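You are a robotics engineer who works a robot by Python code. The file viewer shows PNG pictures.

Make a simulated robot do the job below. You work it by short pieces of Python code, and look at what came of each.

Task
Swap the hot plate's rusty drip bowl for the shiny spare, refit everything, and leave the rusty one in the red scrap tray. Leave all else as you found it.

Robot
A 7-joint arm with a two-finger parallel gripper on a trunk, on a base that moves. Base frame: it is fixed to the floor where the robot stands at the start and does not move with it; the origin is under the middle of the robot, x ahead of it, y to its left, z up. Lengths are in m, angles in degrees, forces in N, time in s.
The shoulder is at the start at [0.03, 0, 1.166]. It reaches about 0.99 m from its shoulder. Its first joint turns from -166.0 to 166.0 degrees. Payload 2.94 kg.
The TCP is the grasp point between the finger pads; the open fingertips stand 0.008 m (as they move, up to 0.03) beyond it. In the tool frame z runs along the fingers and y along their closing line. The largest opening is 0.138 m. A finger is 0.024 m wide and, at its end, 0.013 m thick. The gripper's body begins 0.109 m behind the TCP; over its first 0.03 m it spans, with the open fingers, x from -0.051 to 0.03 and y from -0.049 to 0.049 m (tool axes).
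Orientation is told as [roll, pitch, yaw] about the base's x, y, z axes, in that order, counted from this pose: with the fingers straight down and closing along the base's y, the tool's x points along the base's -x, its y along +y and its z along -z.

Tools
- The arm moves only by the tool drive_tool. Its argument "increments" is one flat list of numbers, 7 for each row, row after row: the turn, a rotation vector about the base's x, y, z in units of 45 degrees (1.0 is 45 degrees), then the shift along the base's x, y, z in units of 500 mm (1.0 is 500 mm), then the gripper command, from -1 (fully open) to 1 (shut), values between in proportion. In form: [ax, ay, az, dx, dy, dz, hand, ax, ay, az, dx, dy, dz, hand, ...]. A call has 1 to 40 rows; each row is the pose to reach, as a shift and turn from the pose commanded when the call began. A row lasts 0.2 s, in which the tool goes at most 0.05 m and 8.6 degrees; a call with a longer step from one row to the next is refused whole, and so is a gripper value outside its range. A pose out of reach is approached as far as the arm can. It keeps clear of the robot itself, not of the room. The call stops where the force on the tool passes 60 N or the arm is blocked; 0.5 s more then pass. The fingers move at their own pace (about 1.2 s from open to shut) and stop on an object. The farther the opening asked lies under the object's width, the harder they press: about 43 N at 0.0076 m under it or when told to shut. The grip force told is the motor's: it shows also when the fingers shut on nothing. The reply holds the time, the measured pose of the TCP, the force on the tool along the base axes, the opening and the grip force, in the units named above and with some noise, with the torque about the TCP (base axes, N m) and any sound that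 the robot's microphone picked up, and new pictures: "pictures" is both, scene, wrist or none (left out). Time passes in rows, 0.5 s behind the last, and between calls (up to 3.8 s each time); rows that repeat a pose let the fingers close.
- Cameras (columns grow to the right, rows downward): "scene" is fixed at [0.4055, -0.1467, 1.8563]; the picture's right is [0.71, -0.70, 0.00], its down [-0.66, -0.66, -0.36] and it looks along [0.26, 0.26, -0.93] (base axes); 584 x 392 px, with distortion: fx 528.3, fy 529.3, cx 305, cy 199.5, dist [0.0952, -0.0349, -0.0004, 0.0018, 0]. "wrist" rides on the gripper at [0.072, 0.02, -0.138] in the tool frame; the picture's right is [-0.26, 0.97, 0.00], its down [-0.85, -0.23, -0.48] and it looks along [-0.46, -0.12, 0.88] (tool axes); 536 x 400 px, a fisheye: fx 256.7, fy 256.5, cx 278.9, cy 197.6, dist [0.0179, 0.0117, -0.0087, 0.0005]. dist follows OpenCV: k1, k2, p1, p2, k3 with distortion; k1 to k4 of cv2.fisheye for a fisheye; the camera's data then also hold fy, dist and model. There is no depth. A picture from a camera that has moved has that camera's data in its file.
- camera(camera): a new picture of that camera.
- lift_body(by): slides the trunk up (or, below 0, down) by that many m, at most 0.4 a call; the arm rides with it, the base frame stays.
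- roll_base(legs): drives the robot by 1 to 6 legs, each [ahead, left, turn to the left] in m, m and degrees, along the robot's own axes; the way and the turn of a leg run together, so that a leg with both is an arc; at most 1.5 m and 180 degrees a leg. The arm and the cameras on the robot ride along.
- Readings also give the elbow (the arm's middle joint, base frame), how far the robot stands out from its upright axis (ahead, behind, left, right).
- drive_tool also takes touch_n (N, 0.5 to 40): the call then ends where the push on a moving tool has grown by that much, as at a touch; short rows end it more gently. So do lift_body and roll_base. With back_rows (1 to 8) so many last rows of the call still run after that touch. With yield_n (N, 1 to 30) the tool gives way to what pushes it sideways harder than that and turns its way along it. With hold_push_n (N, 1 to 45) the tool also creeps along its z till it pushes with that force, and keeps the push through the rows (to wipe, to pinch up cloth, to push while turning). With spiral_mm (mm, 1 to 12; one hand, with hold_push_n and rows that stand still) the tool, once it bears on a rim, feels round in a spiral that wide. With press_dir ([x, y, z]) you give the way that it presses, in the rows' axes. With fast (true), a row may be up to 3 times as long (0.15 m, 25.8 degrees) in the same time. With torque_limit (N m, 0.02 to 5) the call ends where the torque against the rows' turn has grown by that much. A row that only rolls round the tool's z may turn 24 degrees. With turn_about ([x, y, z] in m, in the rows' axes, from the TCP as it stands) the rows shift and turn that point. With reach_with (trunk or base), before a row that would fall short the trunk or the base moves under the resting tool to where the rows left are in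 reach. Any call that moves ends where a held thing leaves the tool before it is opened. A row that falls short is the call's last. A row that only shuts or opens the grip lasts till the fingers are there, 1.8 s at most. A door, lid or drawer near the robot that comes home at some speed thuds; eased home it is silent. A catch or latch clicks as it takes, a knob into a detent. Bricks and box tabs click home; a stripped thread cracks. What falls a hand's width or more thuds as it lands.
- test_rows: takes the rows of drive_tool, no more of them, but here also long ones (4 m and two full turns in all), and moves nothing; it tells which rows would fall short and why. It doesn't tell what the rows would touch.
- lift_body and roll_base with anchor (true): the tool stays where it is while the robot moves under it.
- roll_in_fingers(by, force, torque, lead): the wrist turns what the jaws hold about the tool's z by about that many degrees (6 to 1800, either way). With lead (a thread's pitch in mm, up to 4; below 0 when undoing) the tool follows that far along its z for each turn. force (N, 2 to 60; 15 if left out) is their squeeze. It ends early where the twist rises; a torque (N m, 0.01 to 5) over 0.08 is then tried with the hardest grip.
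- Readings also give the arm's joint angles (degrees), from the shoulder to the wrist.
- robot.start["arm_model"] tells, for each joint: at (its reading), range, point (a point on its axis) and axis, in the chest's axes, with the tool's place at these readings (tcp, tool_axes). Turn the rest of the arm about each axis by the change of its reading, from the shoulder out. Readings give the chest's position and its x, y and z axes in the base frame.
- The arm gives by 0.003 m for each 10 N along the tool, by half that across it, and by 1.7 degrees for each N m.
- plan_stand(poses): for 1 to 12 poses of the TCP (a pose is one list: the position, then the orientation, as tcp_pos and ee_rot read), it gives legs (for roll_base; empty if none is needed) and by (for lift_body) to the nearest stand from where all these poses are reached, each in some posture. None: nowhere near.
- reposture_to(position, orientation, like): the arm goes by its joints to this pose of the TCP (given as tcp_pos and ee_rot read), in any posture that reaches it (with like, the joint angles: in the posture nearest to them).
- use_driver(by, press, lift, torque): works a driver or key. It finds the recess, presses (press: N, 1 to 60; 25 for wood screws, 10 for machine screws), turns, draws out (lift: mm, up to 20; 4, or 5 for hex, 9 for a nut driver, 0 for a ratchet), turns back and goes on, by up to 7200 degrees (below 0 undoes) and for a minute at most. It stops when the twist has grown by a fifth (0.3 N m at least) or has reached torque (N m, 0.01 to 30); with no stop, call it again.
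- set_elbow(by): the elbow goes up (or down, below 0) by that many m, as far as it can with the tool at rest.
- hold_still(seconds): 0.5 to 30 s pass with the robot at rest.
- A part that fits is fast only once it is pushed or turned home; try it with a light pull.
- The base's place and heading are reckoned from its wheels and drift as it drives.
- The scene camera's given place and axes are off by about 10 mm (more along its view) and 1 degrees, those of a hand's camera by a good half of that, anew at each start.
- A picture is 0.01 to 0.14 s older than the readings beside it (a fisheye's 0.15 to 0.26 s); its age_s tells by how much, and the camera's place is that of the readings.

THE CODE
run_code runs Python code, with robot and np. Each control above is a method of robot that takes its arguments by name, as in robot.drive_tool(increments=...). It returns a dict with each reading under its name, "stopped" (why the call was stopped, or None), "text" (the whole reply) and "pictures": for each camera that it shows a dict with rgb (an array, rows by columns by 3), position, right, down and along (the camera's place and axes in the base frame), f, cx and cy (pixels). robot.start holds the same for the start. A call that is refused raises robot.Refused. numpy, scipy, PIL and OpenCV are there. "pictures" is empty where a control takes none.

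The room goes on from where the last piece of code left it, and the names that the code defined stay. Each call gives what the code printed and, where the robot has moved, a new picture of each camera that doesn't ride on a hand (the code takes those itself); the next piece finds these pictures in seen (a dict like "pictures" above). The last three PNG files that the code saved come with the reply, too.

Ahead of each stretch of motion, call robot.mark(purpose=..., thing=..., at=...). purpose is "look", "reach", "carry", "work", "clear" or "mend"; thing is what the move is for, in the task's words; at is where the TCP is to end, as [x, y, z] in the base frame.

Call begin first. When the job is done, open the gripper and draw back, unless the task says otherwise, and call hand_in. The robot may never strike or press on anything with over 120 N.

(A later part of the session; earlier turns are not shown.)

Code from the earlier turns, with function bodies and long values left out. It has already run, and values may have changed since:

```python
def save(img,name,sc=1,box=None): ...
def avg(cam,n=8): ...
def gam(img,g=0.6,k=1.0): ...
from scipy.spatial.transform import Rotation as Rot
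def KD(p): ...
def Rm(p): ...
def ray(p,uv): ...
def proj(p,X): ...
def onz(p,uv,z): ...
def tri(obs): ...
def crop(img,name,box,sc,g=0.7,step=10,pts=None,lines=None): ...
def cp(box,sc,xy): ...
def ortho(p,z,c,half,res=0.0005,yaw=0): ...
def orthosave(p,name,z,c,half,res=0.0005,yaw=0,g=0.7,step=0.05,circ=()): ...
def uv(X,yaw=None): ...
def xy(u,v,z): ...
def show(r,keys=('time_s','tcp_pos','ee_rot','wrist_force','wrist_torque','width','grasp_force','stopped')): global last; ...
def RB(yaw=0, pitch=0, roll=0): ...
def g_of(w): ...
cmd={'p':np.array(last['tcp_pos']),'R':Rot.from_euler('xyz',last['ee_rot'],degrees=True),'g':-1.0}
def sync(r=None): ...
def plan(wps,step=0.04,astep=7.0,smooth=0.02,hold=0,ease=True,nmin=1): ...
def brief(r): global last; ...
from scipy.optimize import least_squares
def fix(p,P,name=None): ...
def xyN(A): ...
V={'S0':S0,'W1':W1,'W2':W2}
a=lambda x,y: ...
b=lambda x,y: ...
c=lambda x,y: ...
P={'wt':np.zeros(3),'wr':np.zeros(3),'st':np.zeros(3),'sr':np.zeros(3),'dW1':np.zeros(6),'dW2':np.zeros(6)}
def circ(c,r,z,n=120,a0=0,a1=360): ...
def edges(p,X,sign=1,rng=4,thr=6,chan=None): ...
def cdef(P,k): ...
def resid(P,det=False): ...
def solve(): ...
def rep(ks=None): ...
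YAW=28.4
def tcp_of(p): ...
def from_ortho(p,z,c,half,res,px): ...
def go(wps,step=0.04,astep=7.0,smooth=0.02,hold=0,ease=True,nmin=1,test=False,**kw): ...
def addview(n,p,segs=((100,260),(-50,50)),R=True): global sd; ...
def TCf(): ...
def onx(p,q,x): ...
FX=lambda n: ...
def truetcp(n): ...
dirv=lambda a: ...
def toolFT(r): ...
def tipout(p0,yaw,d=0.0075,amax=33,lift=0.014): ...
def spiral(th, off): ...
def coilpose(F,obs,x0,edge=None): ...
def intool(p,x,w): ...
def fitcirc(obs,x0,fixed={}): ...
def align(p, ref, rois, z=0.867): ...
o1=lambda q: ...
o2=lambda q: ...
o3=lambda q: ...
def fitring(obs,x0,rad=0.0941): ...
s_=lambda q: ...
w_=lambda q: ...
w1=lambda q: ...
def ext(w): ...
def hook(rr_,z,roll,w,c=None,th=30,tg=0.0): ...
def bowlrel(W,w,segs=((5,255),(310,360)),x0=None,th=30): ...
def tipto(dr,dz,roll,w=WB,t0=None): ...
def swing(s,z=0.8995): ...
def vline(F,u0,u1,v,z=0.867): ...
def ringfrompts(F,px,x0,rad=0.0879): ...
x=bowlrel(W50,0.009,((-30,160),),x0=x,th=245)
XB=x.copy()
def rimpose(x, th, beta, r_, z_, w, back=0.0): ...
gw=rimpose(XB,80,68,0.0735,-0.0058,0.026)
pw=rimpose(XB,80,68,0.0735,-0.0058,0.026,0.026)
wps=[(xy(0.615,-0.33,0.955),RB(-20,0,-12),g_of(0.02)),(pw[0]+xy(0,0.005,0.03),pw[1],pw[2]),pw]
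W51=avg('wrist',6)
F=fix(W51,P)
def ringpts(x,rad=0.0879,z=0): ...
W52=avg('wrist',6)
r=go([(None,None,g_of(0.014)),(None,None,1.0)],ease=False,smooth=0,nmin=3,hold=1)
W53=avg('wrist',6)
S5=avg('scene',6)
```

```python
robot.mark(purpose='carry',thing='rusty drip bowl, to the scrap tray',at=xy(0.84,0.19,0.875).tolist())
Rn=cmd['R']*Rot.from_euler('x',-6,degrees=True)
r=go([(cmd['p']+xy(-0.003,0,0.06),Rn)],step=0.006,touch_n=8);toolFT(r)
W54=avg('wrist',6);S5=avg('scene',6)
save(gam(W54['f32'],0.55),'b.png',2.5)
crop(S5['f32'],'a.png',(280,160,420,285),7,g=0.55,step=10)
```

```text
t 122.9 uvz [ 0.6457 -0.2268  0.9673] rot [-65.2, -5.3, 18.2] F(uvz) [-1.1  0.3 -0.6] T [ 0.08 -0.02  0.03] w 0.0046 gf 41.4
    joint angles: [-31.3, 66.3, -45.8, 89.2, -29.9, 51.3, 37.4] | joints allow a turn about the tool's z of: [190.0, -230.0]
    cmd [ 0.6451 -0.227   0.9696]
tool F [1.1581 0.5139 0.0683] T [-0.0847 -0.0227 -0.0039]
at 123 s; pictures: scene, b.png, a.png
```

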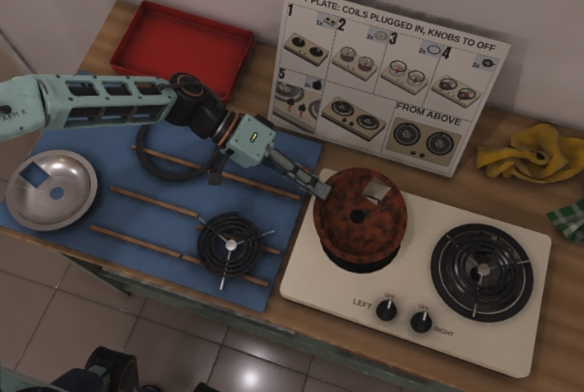

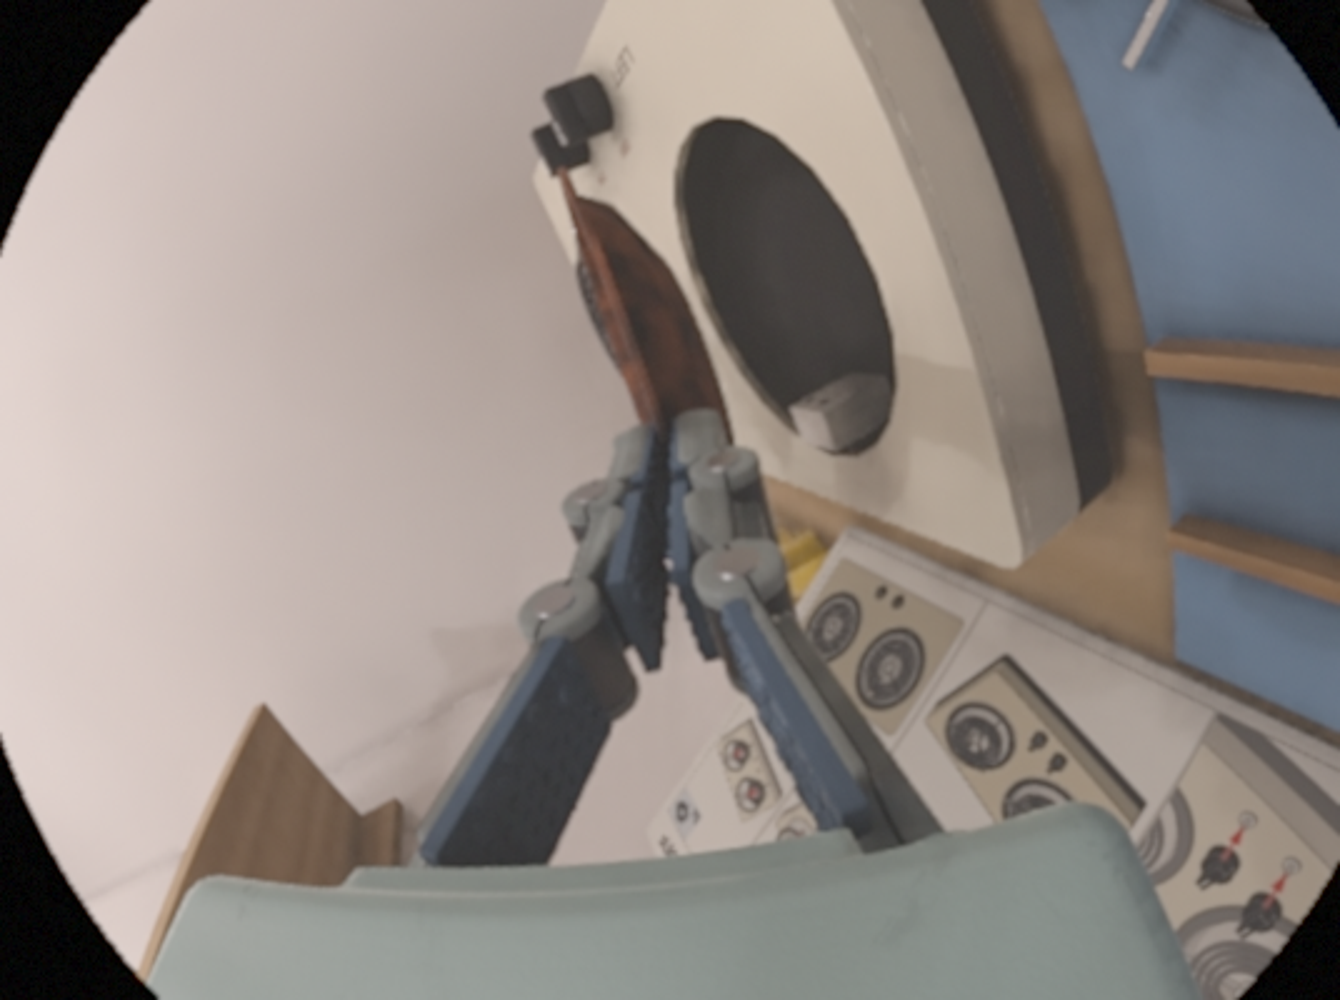

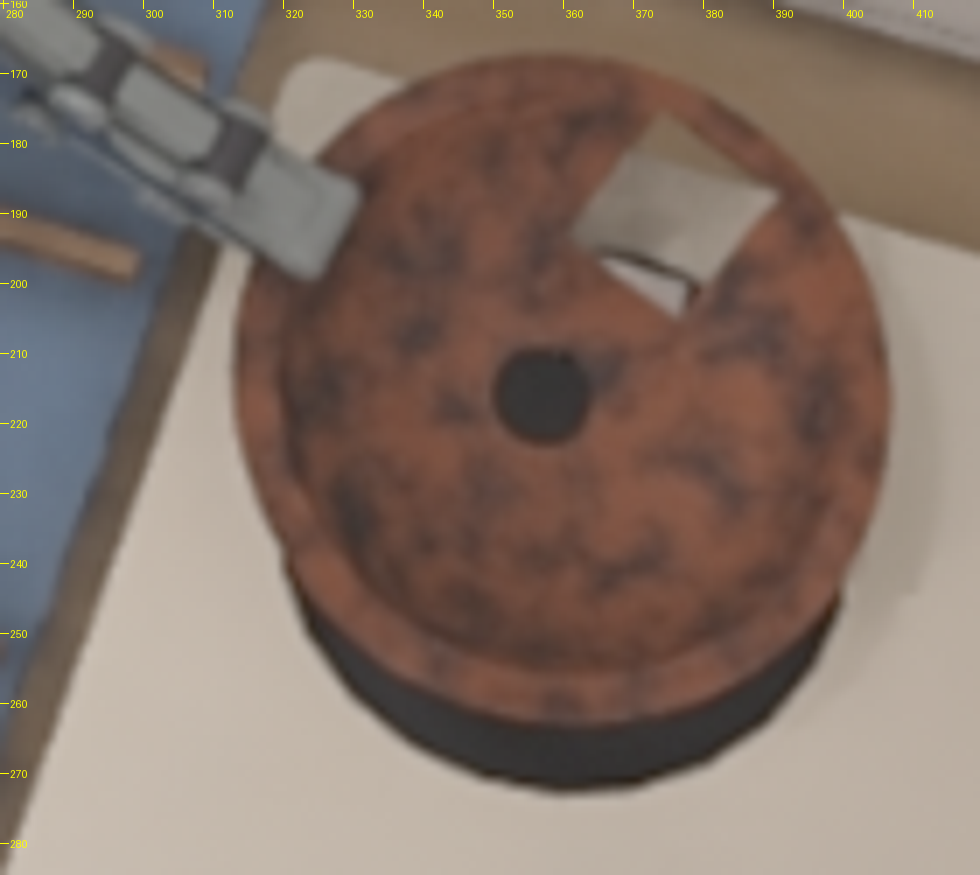

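```python
def ringfit2(obs,x0,rad=0.0879):
    def f(x):
        t=np.linspace(0,2*np.pi,2000);X=xyN(Rot.from_rotvec([x[3],x[4],0]).apply(np.c_[rad*np.cos(t),rad*np.sin(t),0*t])+x[:3]);r=[]
        for F,E in obs:
            E=np.array(E);Q=proj(F,X);i=np.clip(np.linalg.norm(E[:,None]-Q[None],axis=2).argmin(1),1,1998);tt=Q[i+1]-Q[i-1];tt/=np.linalg.norm(tt,axis=1,keepdims=True);e=E-Q[i];r.append(e[:,0]*tt[:,1]-e[:,1]*tt[:,0])
        return np.concatenate(r)
    s=least_squares(f,x0,x_scale=[.01]*3+[.1]*2);print('ring',s.x[:3],np.degrees(s.x[3:]),'rms',np.sqrt(np.mean(s.fun**2)));return s.x
Es=[cp((280,160),7,q) for q in[(545,52),(700,90),(835,215),(891,400),(845,580),(720,692),(580,728),(420,690),(290,545),(233,380),(262,245),(400,92)]]
Ew=[cp((0,0),2.5,q) for q in[(560,168),(588,250),(616,335),(644,416),(583,275),(618,375)]]
xr=ringfit2([(fix(S5,P),Es),(fix(W54,P),Ew)],[0.63,-0.325,0.938,0.2,-0.1])
def inhand(W,x):
    t,e=tcp_of(W);Rh=Rot.from_euler('xyz',e,degrees=True);c=Rh.inv().apply(xyN(x[:3])[0]-t);n=Rh.inv().apply(xyN(Rot.from_rotvec([x[3],x[4],0]).apply([0,0,1.]))[0])
    print('centre',c,'normal',n,'beta',np.degrees(np.arctan2(-n[1],n[2])));return c,n
cb,nb=inhand(W54,xr);beta=np.degrees(np.arctan2(-nb[1],nb[2]))
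def traypose(z,tilt=16,th=168,c=(0.932,0.165)):
    R=RB(th-90,0,-(beta-tilt));return (xy(*c,z)-R.apply(cb),R)
for z in(0.838,0.88):
    p,R=traypose(z);print(uv(p),'lower finger',uv(p+R.apply([[0,0.0155,-0.03],[0,0.023,-0.004]])))
wps=[(xy(0.655,-0.05,0.985),RB(25,0,-64)),(xy(0.76,0.15,0.975),RB(72,0,-60)),traypose(0.895),traypose(0.852)]
go(wps,test=True)
```

```text
ring [ 0.6284 -0.3238  0.9457] [11.3413 -7.5801] rms 0.6133986172488868
centre [-0.0025 -0.0215 -0.0978] normal [-0.0024 -0.9763  0.2163] beta 77.50932777514399
[[0.8385 0.1874 0.8658]] lower finger [[0.857  0.1835 0.8378]
 [0.8312 0.1889 0.8437]]
[[0.8385 0.1874 0.9078]] lower finger [[0.857  0.1835 0.8798]
 [0.8312 0.1889 0.8857]]
17 every row is in reach
at 123 s; pictures: scene
```

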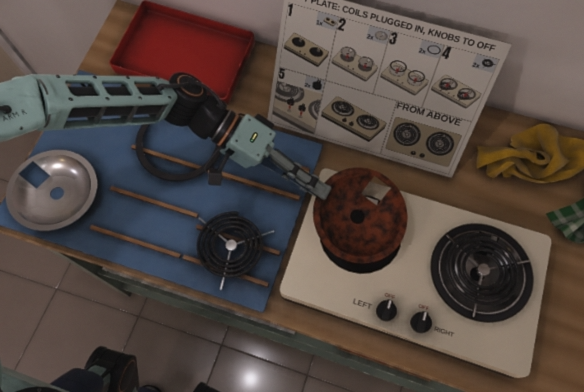

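```python
wps=[(xy(0.645,-0.02,0.98),RB(30,0,-65)),(xy(0.76,0.16,0.96),RB(70,0,-63)),traypose(0.868,tilt=15,th=165,c=(0.931,0.17))]
r=go(wps,step=0.038,smooth=0.03);toolFT(r)
W55=avg('wrist',6);S5=avg('scene',8)
save(gam(W55['f32'],0.6),'b.png',2.5)
orthosave(fix(S5,P),'a.png',0.835,xy(0.93,0.175,0),(0.14,0.18),0.0003,yaw=YAW,g=0.6,step=0.01)
orthosave(fix(W55,P),'c.png',0.835,xy(0.93,0.175,0),(0.14,0.18),0.0003,yaw=YAW,g=0.6,step=0.01)
```

```text
t 126.6 uvz [0.8377 0.1986 0.8927] rot [-62.3, -0.1, 103.2] F(uvz) [0.1 0.4 0.1] T [ 0.03  0.05 -0.04] w 0.0046 gf 41.1
    joint angles: [-71.9, 94.4, -72.1, 90.0, -55.4, -11.5, 57.7] | joints allow a turn about the tool's z of: [360.0, -90.0]
    cmd [0.8383 0.1974 0.8941]
tool F [-0.4124 -0.0851 -0.0515] T [-0.0583  0.0291  0.0308]
at 127 s; pictures: scene, b.png, a.png, c.png
```

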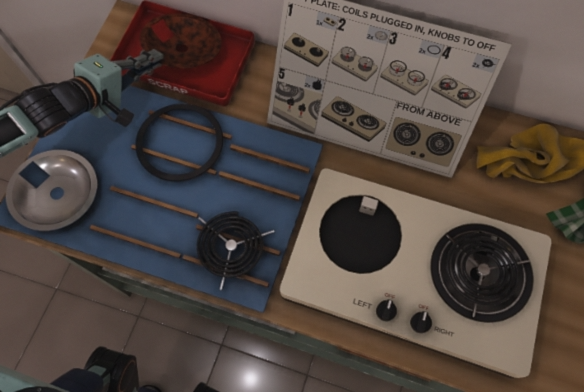

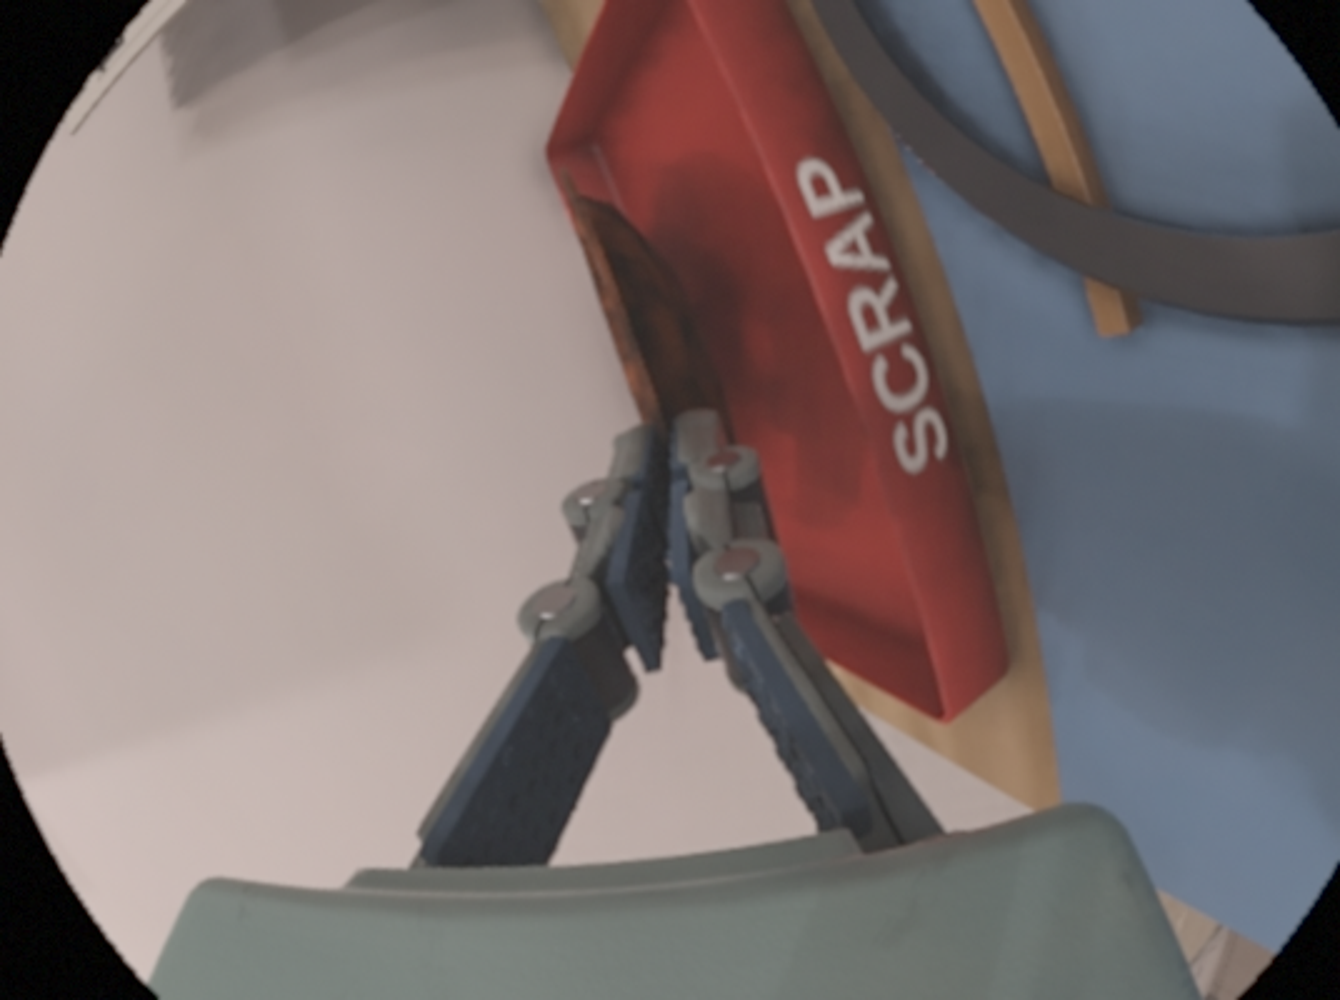

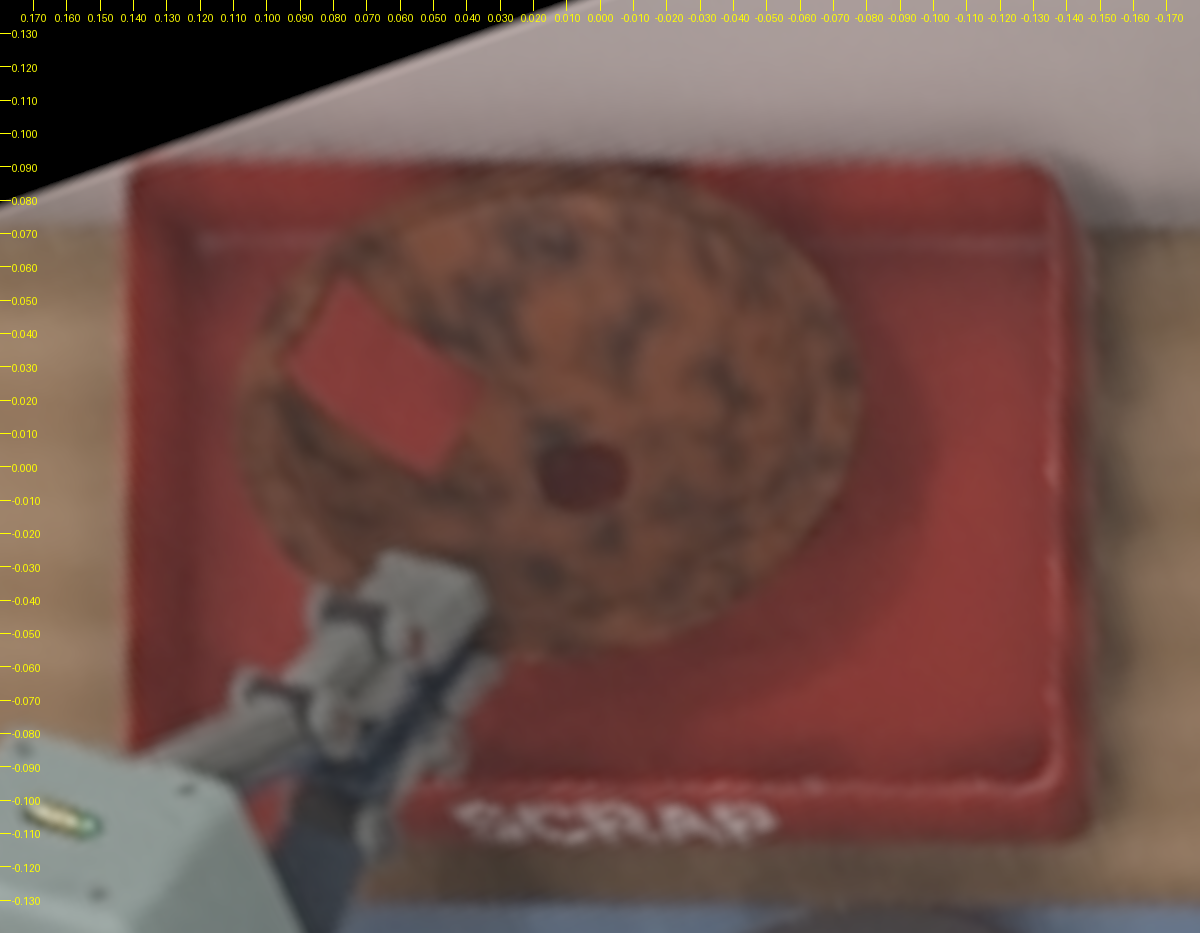

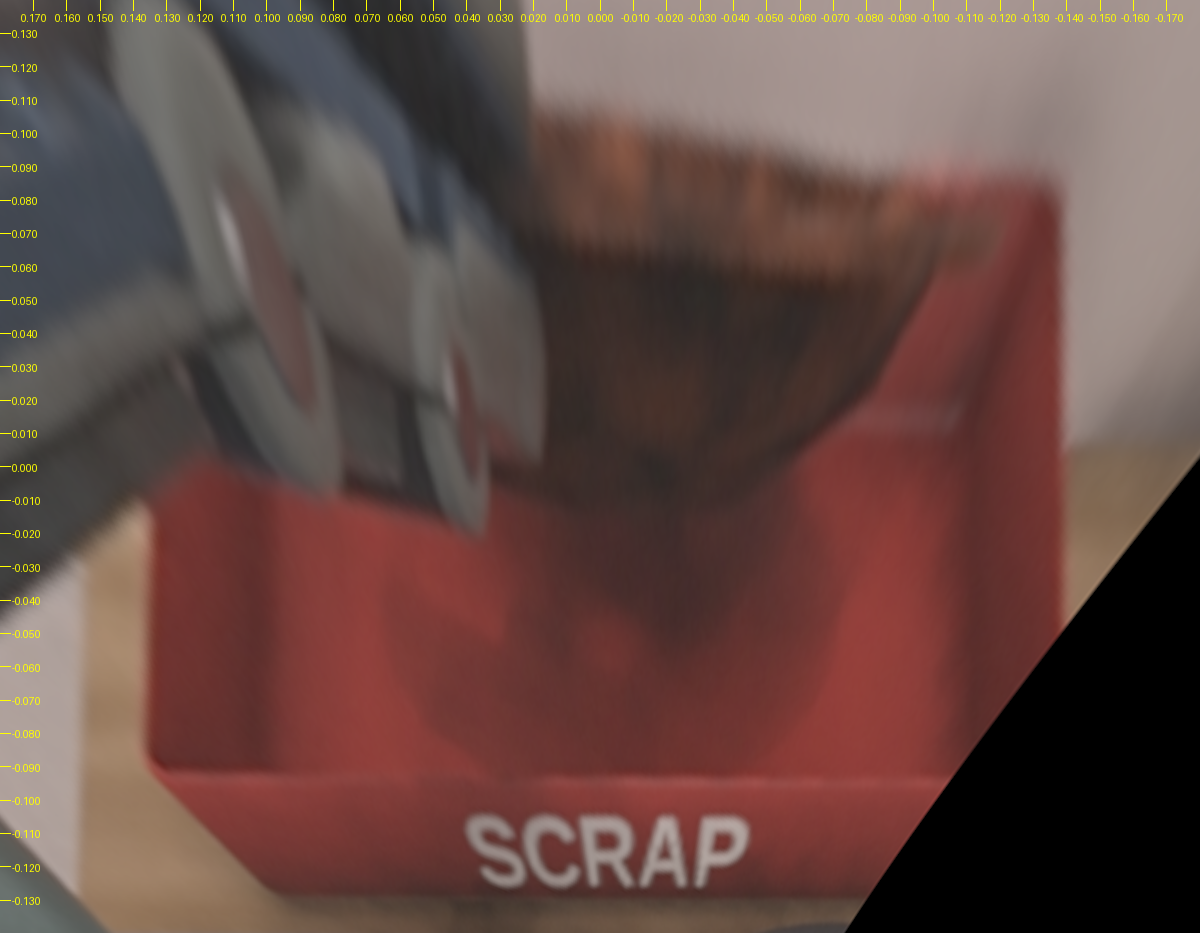

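```python
r=go([traypose(0.848,tilt=15,th=165,c=(0.9335,0.17)),traypose(0.833,tilt=15,th=165,c=(0.9335,0.17))],step=0.004,smooth=0.002,ease=False,touch_n=2.5);toolFT(r)
W56=avg('wrist',6);S5=avg('scene',8)
save(gam(W56['f32'],0.6),'b.png',2.5)
orthosave(fix(S5,P),'a.png',0.826,xy(0.93,0.175,0),(0.14,0.18),0.0003,yaw=YAW,g=0.6,step=0.01)
```

```text
t 128.8 uvz [0.8407 0.1979 0.8661] rot [-62.6, -0.2, 103.7] F(uvz) [0.1 0.8 0.6] T [-0.05 -0.13  0.05] w 0.0046 gf 41.4
    joint angles: [-71.5, 98.6, -72.4, 88.0, -51.1, -11.4, 57.3] | joints allow a turn about the tool's z of: [350.0, -70.0] | stopped in row 9: the force on the tool changed by as much as was asked; the commanded pose now lies on the row's line, as far along as the tool got
    cmd [0.8408 0.1974 0.8661]
tool F [-0.7532 -0.4725 -0.3865] T [ 0.1406 -0.0385 -0.0354]
at 129 s; pictures: scene, b.png, a.png
```

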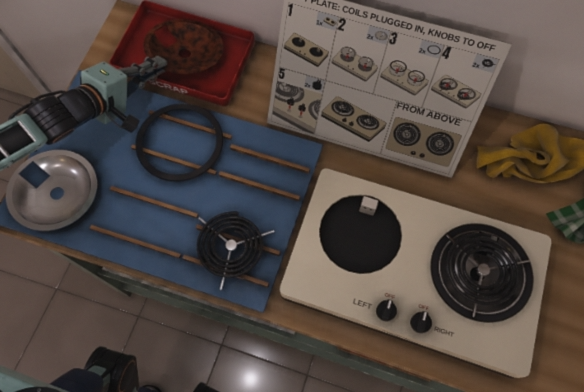

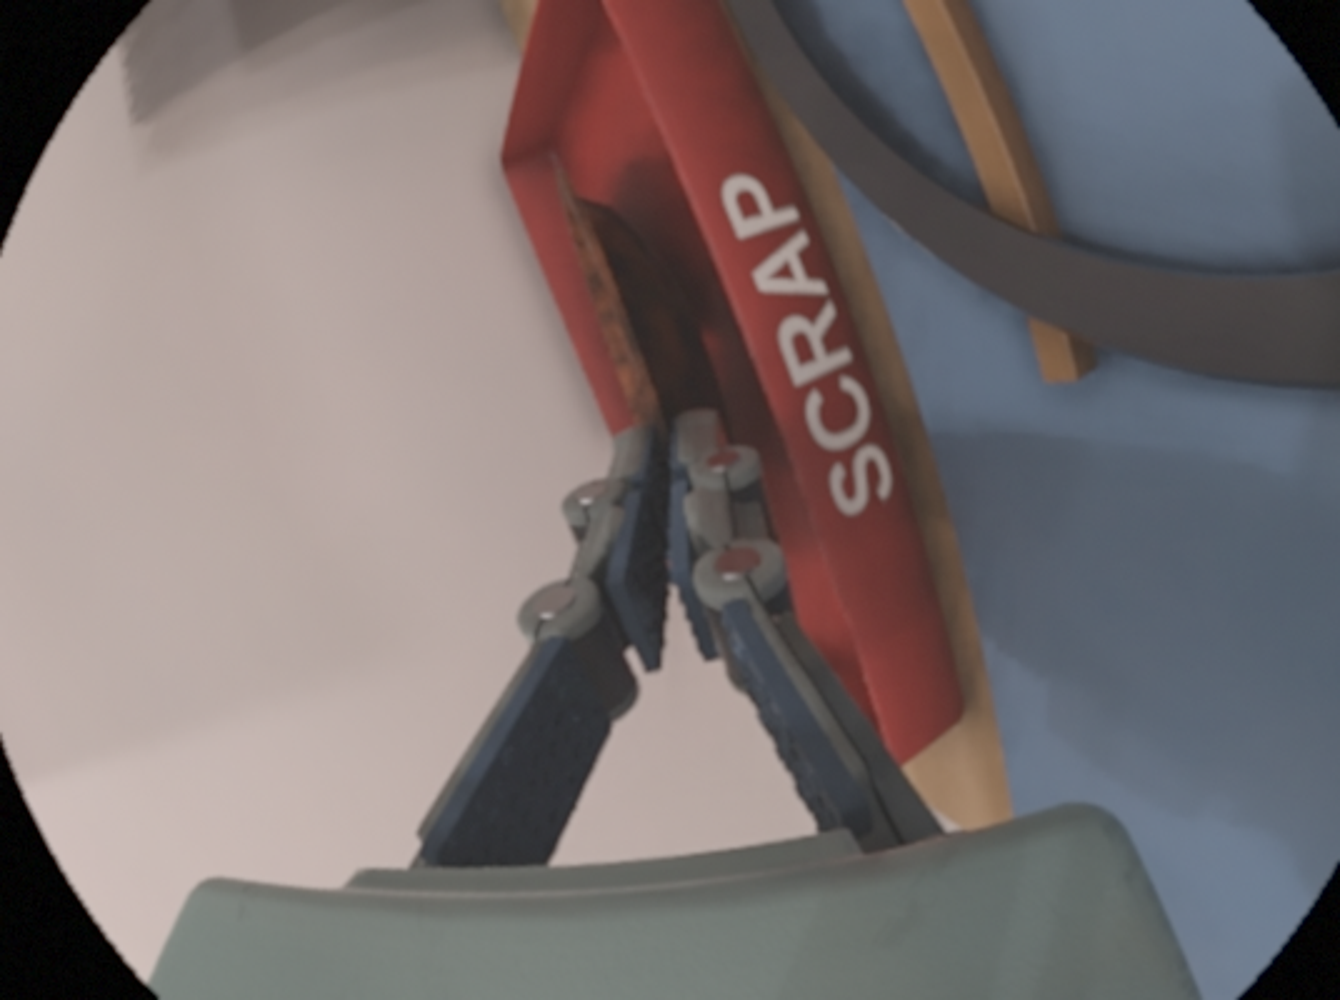

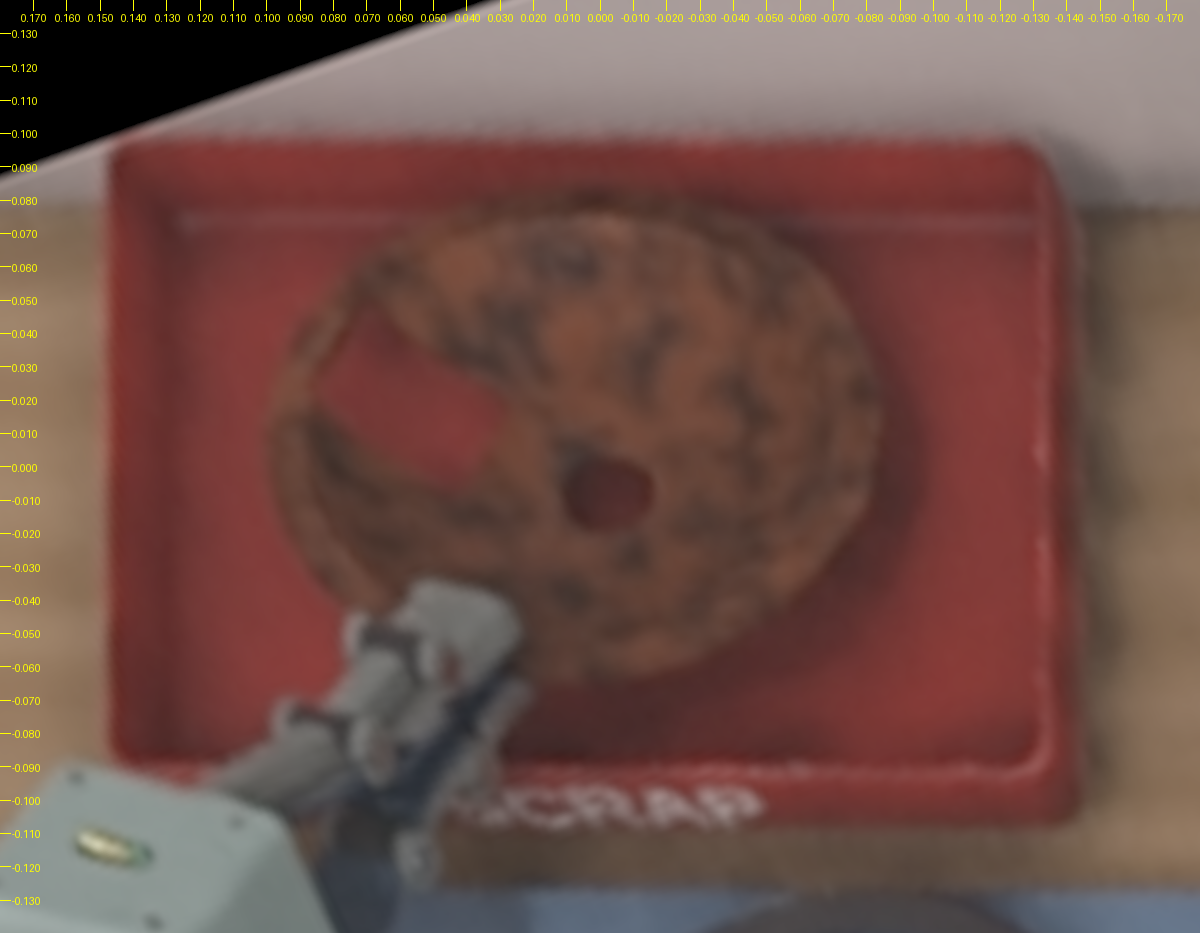

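```python
import inspect
S=avg('scene');W=avg('wrist')
crop(S['rgb'],'s.png',(0,0,584,392),2,step=50)
crop(W['rgb'],'w.png',(0,0,536,400),2,step=50)
print(list(V.keys()))
```

```text
['S0', 'W1', 'W2', 'W3', 'W4', 'W5', 'W6', 'W8', 'W10', 'W11', 'W12', 'W13', 'W15', 'W16', 'W23', 'W24']
at 129 s; pictures: s.png, w.png
```

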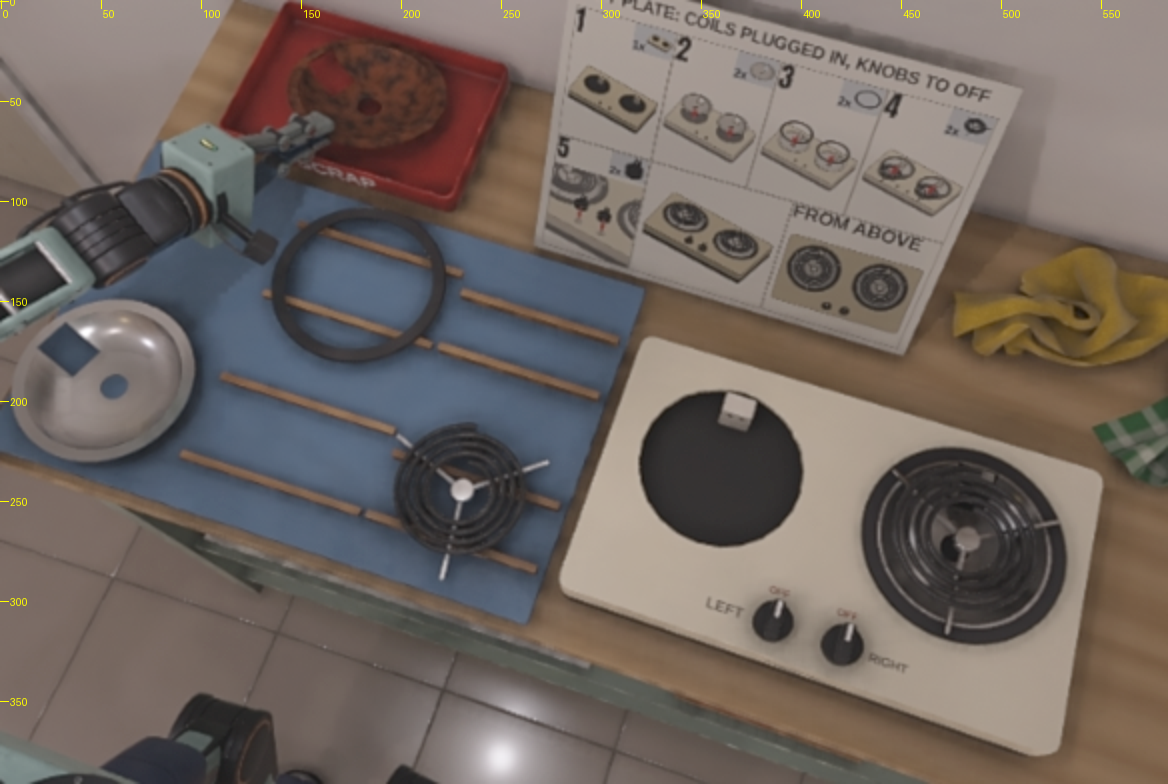

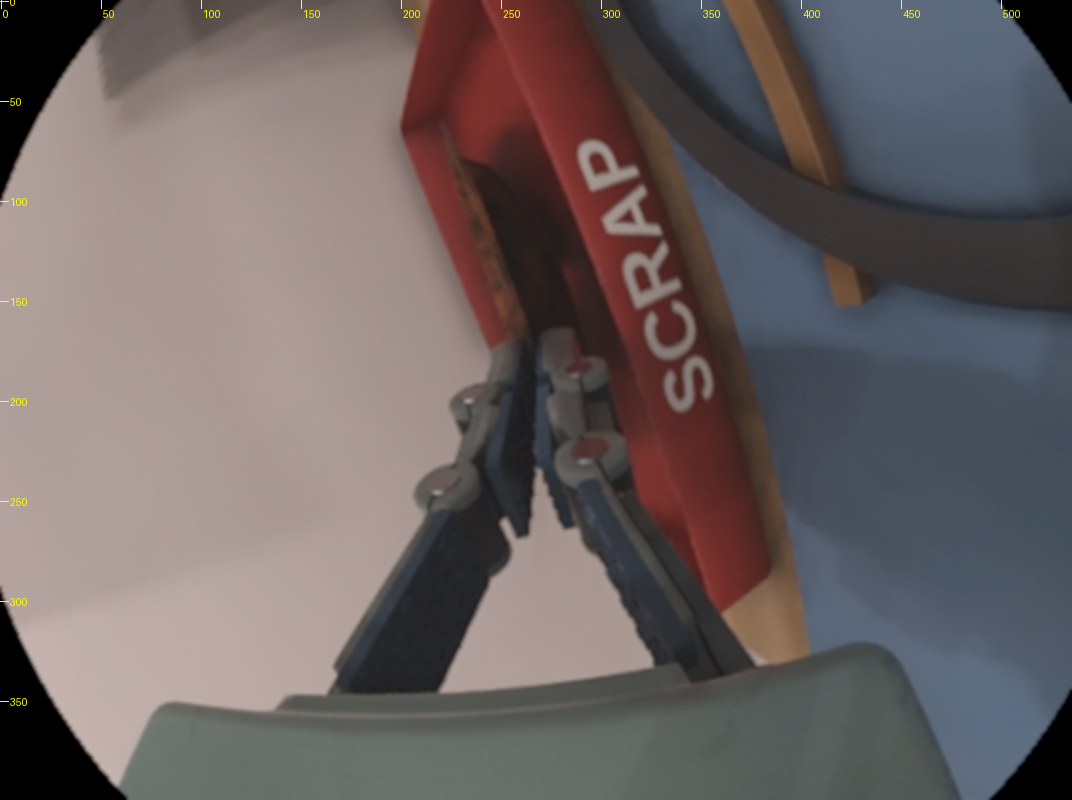

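```python
print(P.keys(), last.get('robot x, y, heading'), [k for k in last.keys()])
FS=fix(S,P)
orthosave(FS,'o.png',0.826,xy(0.521,0.2915,0),(0.11,0.11),0.00025,yaw=YAW,step=0.02,circ=(0.0879,))
xs=fitcirc([(FS,((100,360),),-1,3,(1,0,-0.6))],[0.521,0.2915,0.828,0.0879],{3:0.0879})
xs2=fitcirc([(FS,((100,360),),-1,3,(1,0,-0.6))],[0.521,0.2915,0.826,0.0879],{2:0.826})
crop(S['rgb'],'s.png',(0,135,115,245),9,step=10,lines=[proj(FS,circ(xs[:2],xs[3],xs[2]))])
```

```text
dict_keys(['wt', 'wr', 'st', 'sr', 'dW1', 'dW2', 'm1', 'zm', 'm2', 'm3', 'a1', 'za', 'a2', 'a3', 'a4', 'a5', 'a6', 'a7', 'a8', 'b1', 'zb', 'b2', 'b3', 'b4', 'b5', 'b6', 'hub', 'zh', 'hole', 'zo', 'win1', 'zw', 'win2', 'ringL', 'ringR', 'zr', 'rr', 'spare', 'dW3', 'dW4', 'dW5', 'dW6', 'dW8', 'dW10', 'dW11', 'dW12', 'dW13', 'dW15', 'dW16', 'dW23', 'dW24']) [0.0773, 0.0726, 26.5] ['stopped', 'text', 'time_s', 'tcp_pos', 'ee_rot', 'wrist_force', 'wrist_torque', 'width', 'grasp_force', 'joint angles', 'elbow', "joints allow a turn about the tool's z of", 'trunk travel left (down, up)', 'robot x, y, heading', 'stands out', 'chest position', 'chest axes', 'stopped in row 9', 'pictures']
circle [0.5214 0.2858 0.8422 0.0879] n [80] rms px 0.08306892936903872
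circle [0.5251 0.2957 0.826  0.0893] n [80] rms px 0.07910767805006652
at 129 s; pictures: o.png, s.png
```

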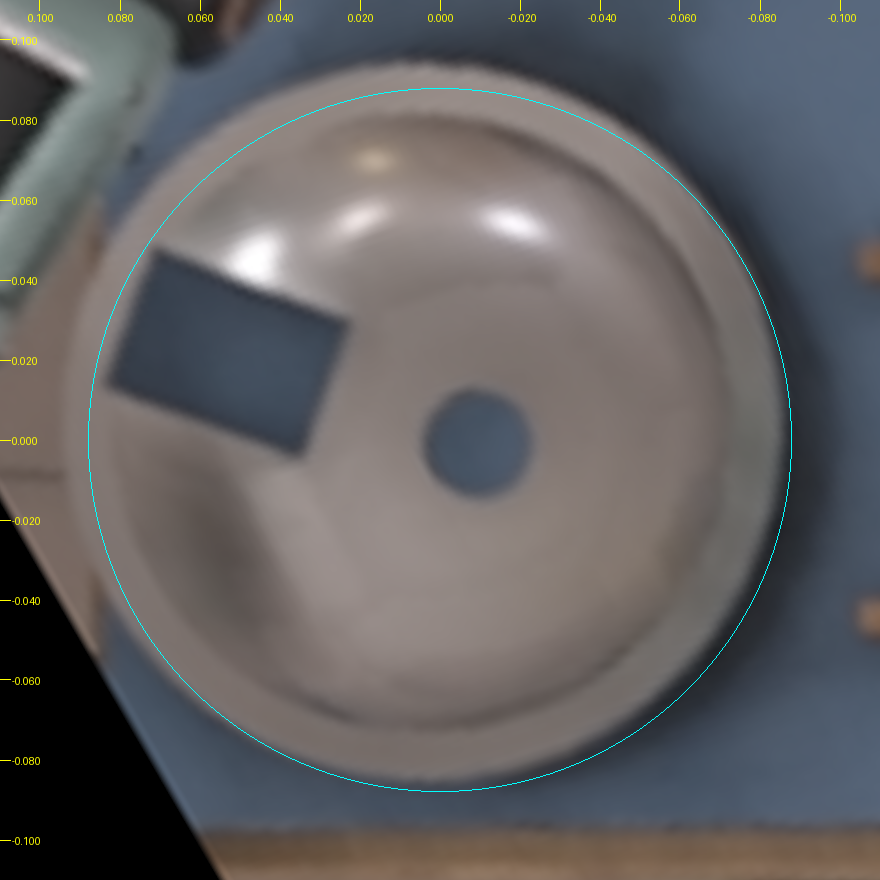

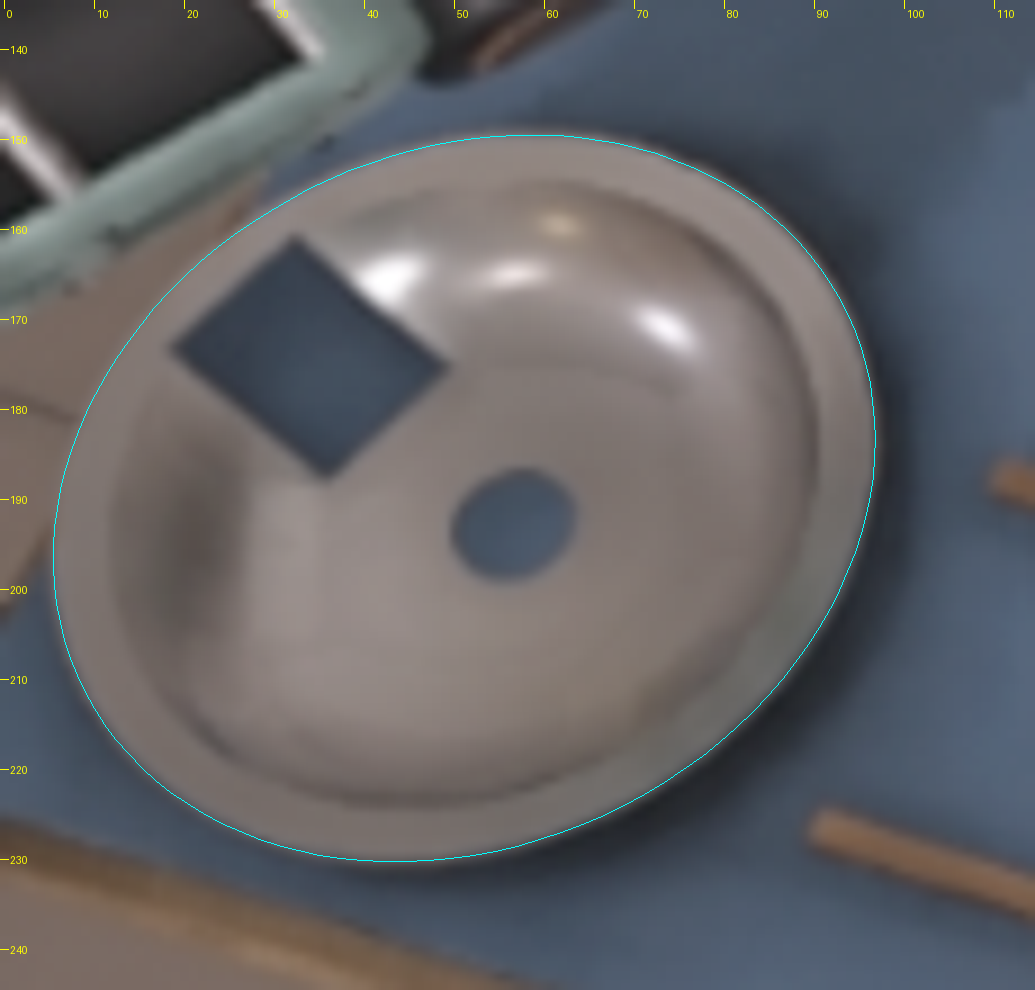

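```python
xs=np.array([0.523,0.293,0.826,0,0])
p0=cmd['p'].copy();R0=cmd['R'];ax=R0.apply([0,0,-1.])
w1=(p0+[0,0,0.005],R0,g_of(0.022))
w2=(w1[0]-ax*0.035,RB(75,0,-57),g_of(0.026))
w3=(xy(0.74,0.215,0.93),RB(75,0,-55),g_of(0.026))
go([w1,w2,w3],test=True)
pre=rimpose(xs,160,68,0.0955,-0.007,0.026);print(uv(pre[0]))
w4=(xy(0.40,0.33,0.92),RB(70,0,-55),g_of(0.026))
go([w1,w2,w3,w4,pre,rimpose(xs,160,68,0.0745,-0.005,0.026)],test=True)
```

```text
5 every row is in reach
[[0.4117 0.3335 0.8423]]
16 every row is in reach
at 129 s; pictures: scene
```

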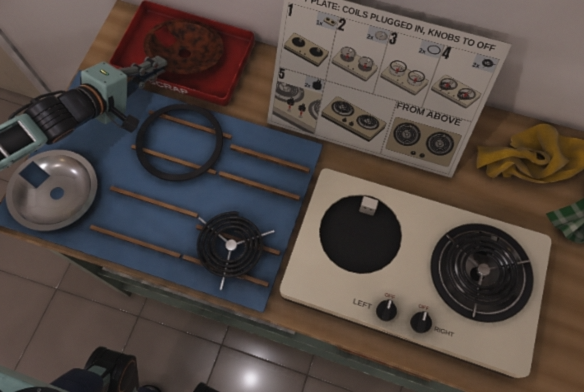

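```python
print(uv(np.array(last['elbow'])))
robot.mark(purpose='clear',thing='rusty drip bowl in the scrap tray',at=w3[0].tolist())
r=go([w1],nmin=3)
r=go([w2,(xy(0.785,0.208,0.91),RB(75,0,-55),None)],step=0.012,smooth=0.01)
print(uv(np.array(last['elbow'])))
S=avg('scene',4);W=avg('wrist',4)
crop(S['rgb'],'s.png',(80,0,280,130),5,step=20)
crop(W['rgb'],'w.png',(0,0,536,400),2,step=50)
```

```text
[[0.2868 0.3466 1.1013]]
t 130.0 uvz [0.842  0.1976 0.8709] rot [-62.6, -0.1, 103.7] F(uvz) [ 0.3  0.2 -0.7] T [-0.01  0.03 -0.01] w 0.0223 gf 0.0
    joint angles: [-71.5, 97.9, -72.3, 88.3, -51.7, -11.4, 56.9] | joints allow a turn about the tool's z of: [350.0, -70.0]
    cmd [0.8408 0.1974 0.8711]
t 132.1 uvz [0.7854 0.2087 0.9087] rot [-54.8, -0.3, 103.6] F(uvz) [ 0.  -0.1  0.9] T [ 0.02 -0.03 -0.01] w 0.0253 gf 0.2
    joint angles: [-75.9, 82.4, -67.8, 99.7, -63.9, -14.4, 55.8] | joints allow a turn about the tool's z of: [290.0, -260.0]
    cmd [0.785 0.208 0.91 ]
[[0.2598 0.362  1.2007]]
at 132 s; pictures: scene, s.png, w.png
```

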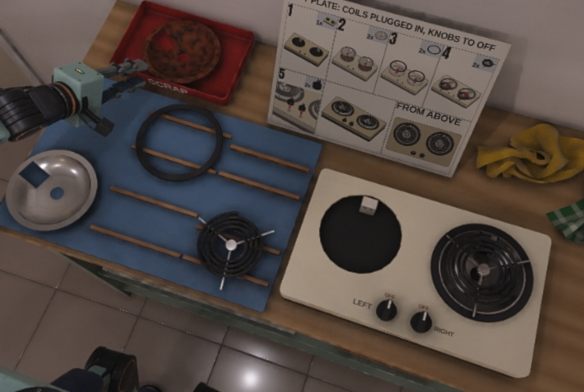

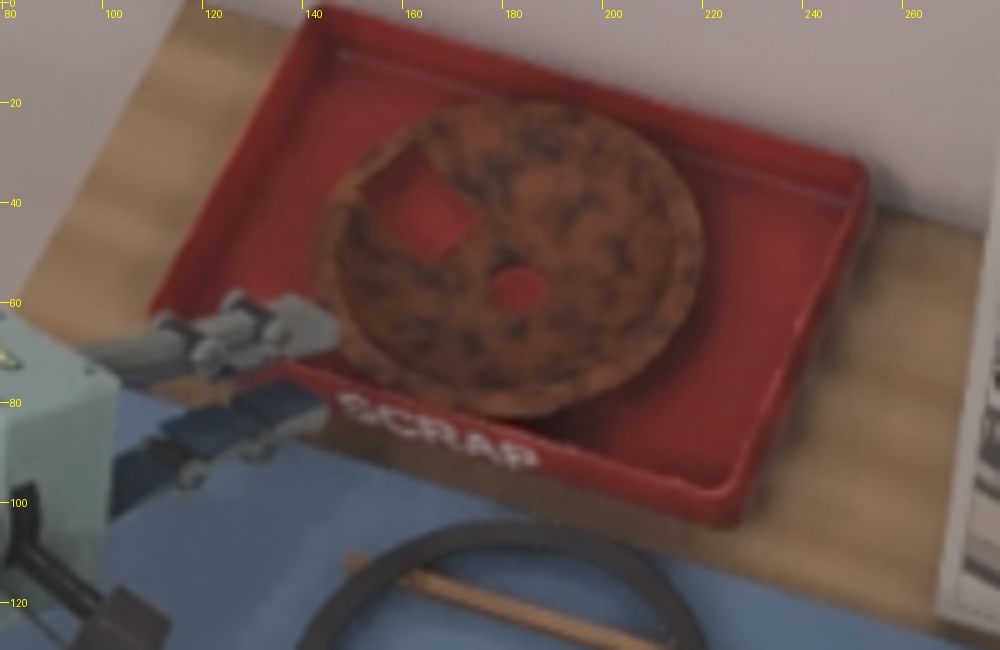

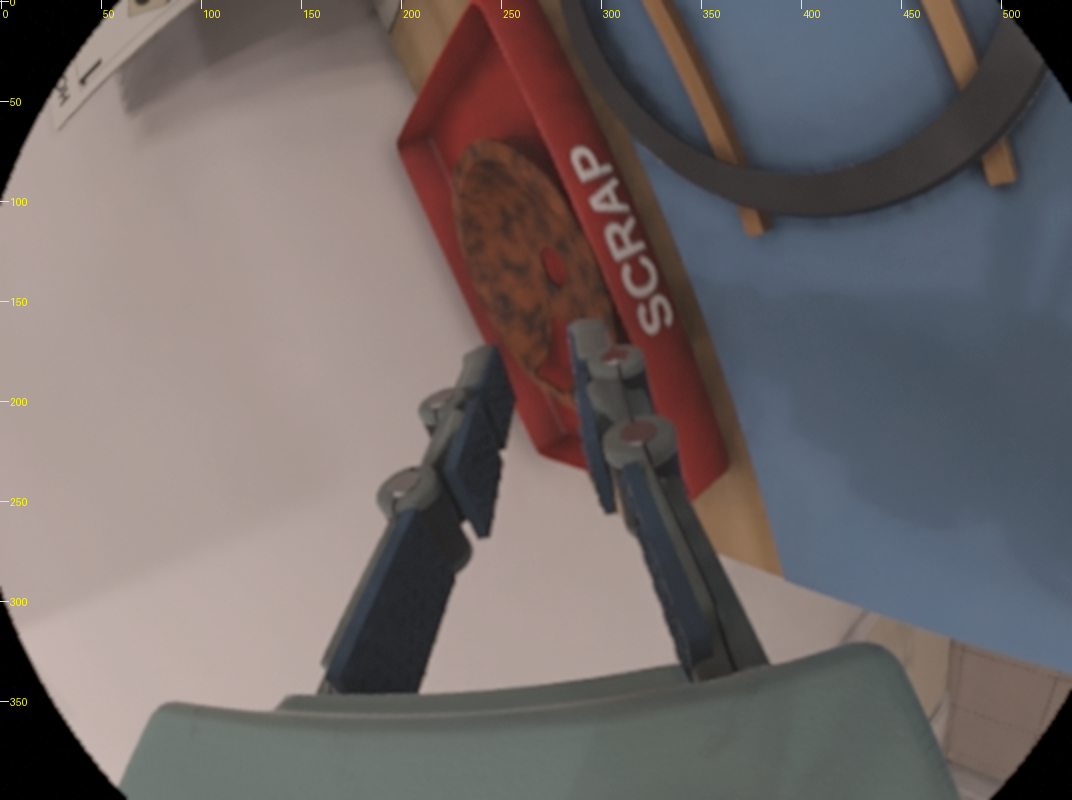

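```python
robot.mark(purpose='reach',thing='shiny spare drip bowl',at=rimpose(xs,160,68,0.0745,-0.005,0.026)[0].tolist())
r=go([(xy(0.47,0.312,0.91),RB(71,0,-57),None),(xy(0.412,0.333,0.895),RB(70,0,-60),None)],step=0.045)
print(uv(np.array(last['elbow'])))
S=avg('scene',6);W=avg('wrist',8);FW=fix(W,P);FS=fix(S,P)
crop(W['rgb'],'w.png',(0,0,536,400),2,step=50,lines=[proj(FW,ringpts(xs))])
```

```text
t 134.8 uvz [0.4101 0.3303 0.8947] rot [-60.0, -0.2, 98.5] F(uvz) [ 0.4 -1.4 -0.2] T [-0.   -0.02 -0.02] w 0.0253 gf 0.1
    joint angles: [-105.6, 54.2, -24.6, 120.4, -58.0, 45.5, 70.6] | joints allow a turn about the tool's z of: [0.0, -250.0]
    cmd [0.412 0.333 0.895]
[[0.0743 0.3286 1.3538]]
at 135 s; pictures: scene, w.png
```

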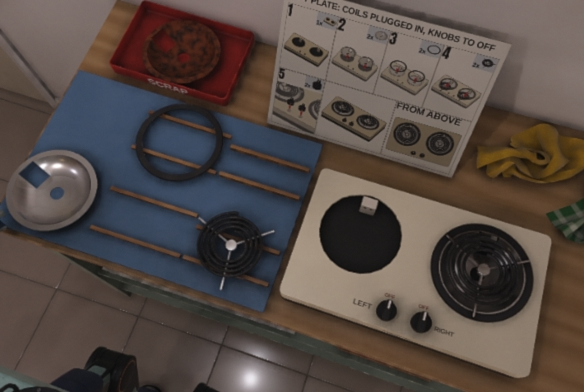

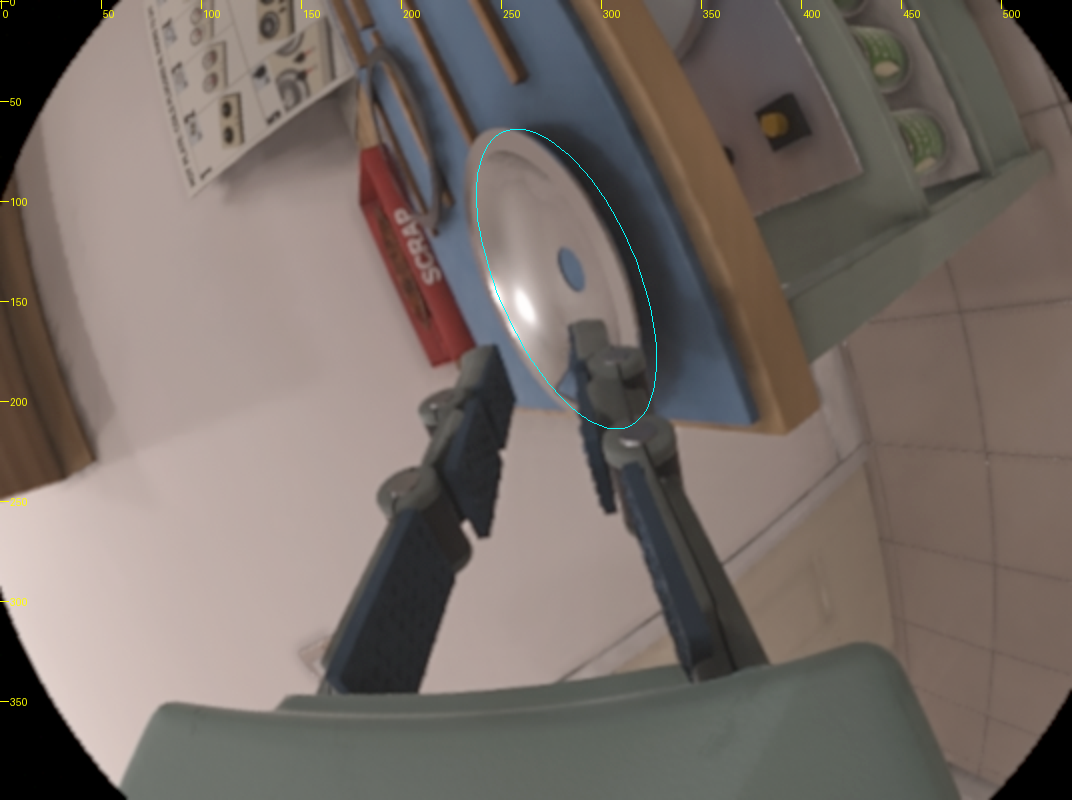

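```python
Wsp1=W
ch=(1,0,-0.3)
x1=fitring([(FW,((-200,40),),-1,4,ch)],[0.523,0.291,0.833,0,0],0.0879)
x2=fitcirc([(FW,((-200,40),),-1,4,ch)],[*x1[:3],0.0879],{3:0.0879})
x3=fitcirc([(FW,((-200,40),),-1,4,ch),(FS,((100,400),),-1,3,(1,0,-0.6))],[*x1[:3],0.0879])
crop(W['rgb'],'w.png',(200,50,360,230),6,step=10,lines=[proj(FW,circ(x3[:2],x3[3],x3[2]))])
h,e=tri([(FW,(285.3,134.5)),(FS,cp((0,135),9,(514,525)))]);print(uv(h),e)
```

```text
ring [0.5226 0.2902 0.8335] off [-0.0998  0.6232] tilt [-0.4068  0.6393] n [78] med px 0.26423000799166446
circle [0.5302 0.287  0.8299 0.0879] n [78] rms px 2.1643976269554392
circle [0.5238 0.2893 0.8329 0.0871] n [69, 84] rms px 1.2517856329749375
[[0.523  0.29   0.8103]] [0.0012787687852784898, 0.0012787687852784475]
at 135 s; pictures: w.png
```

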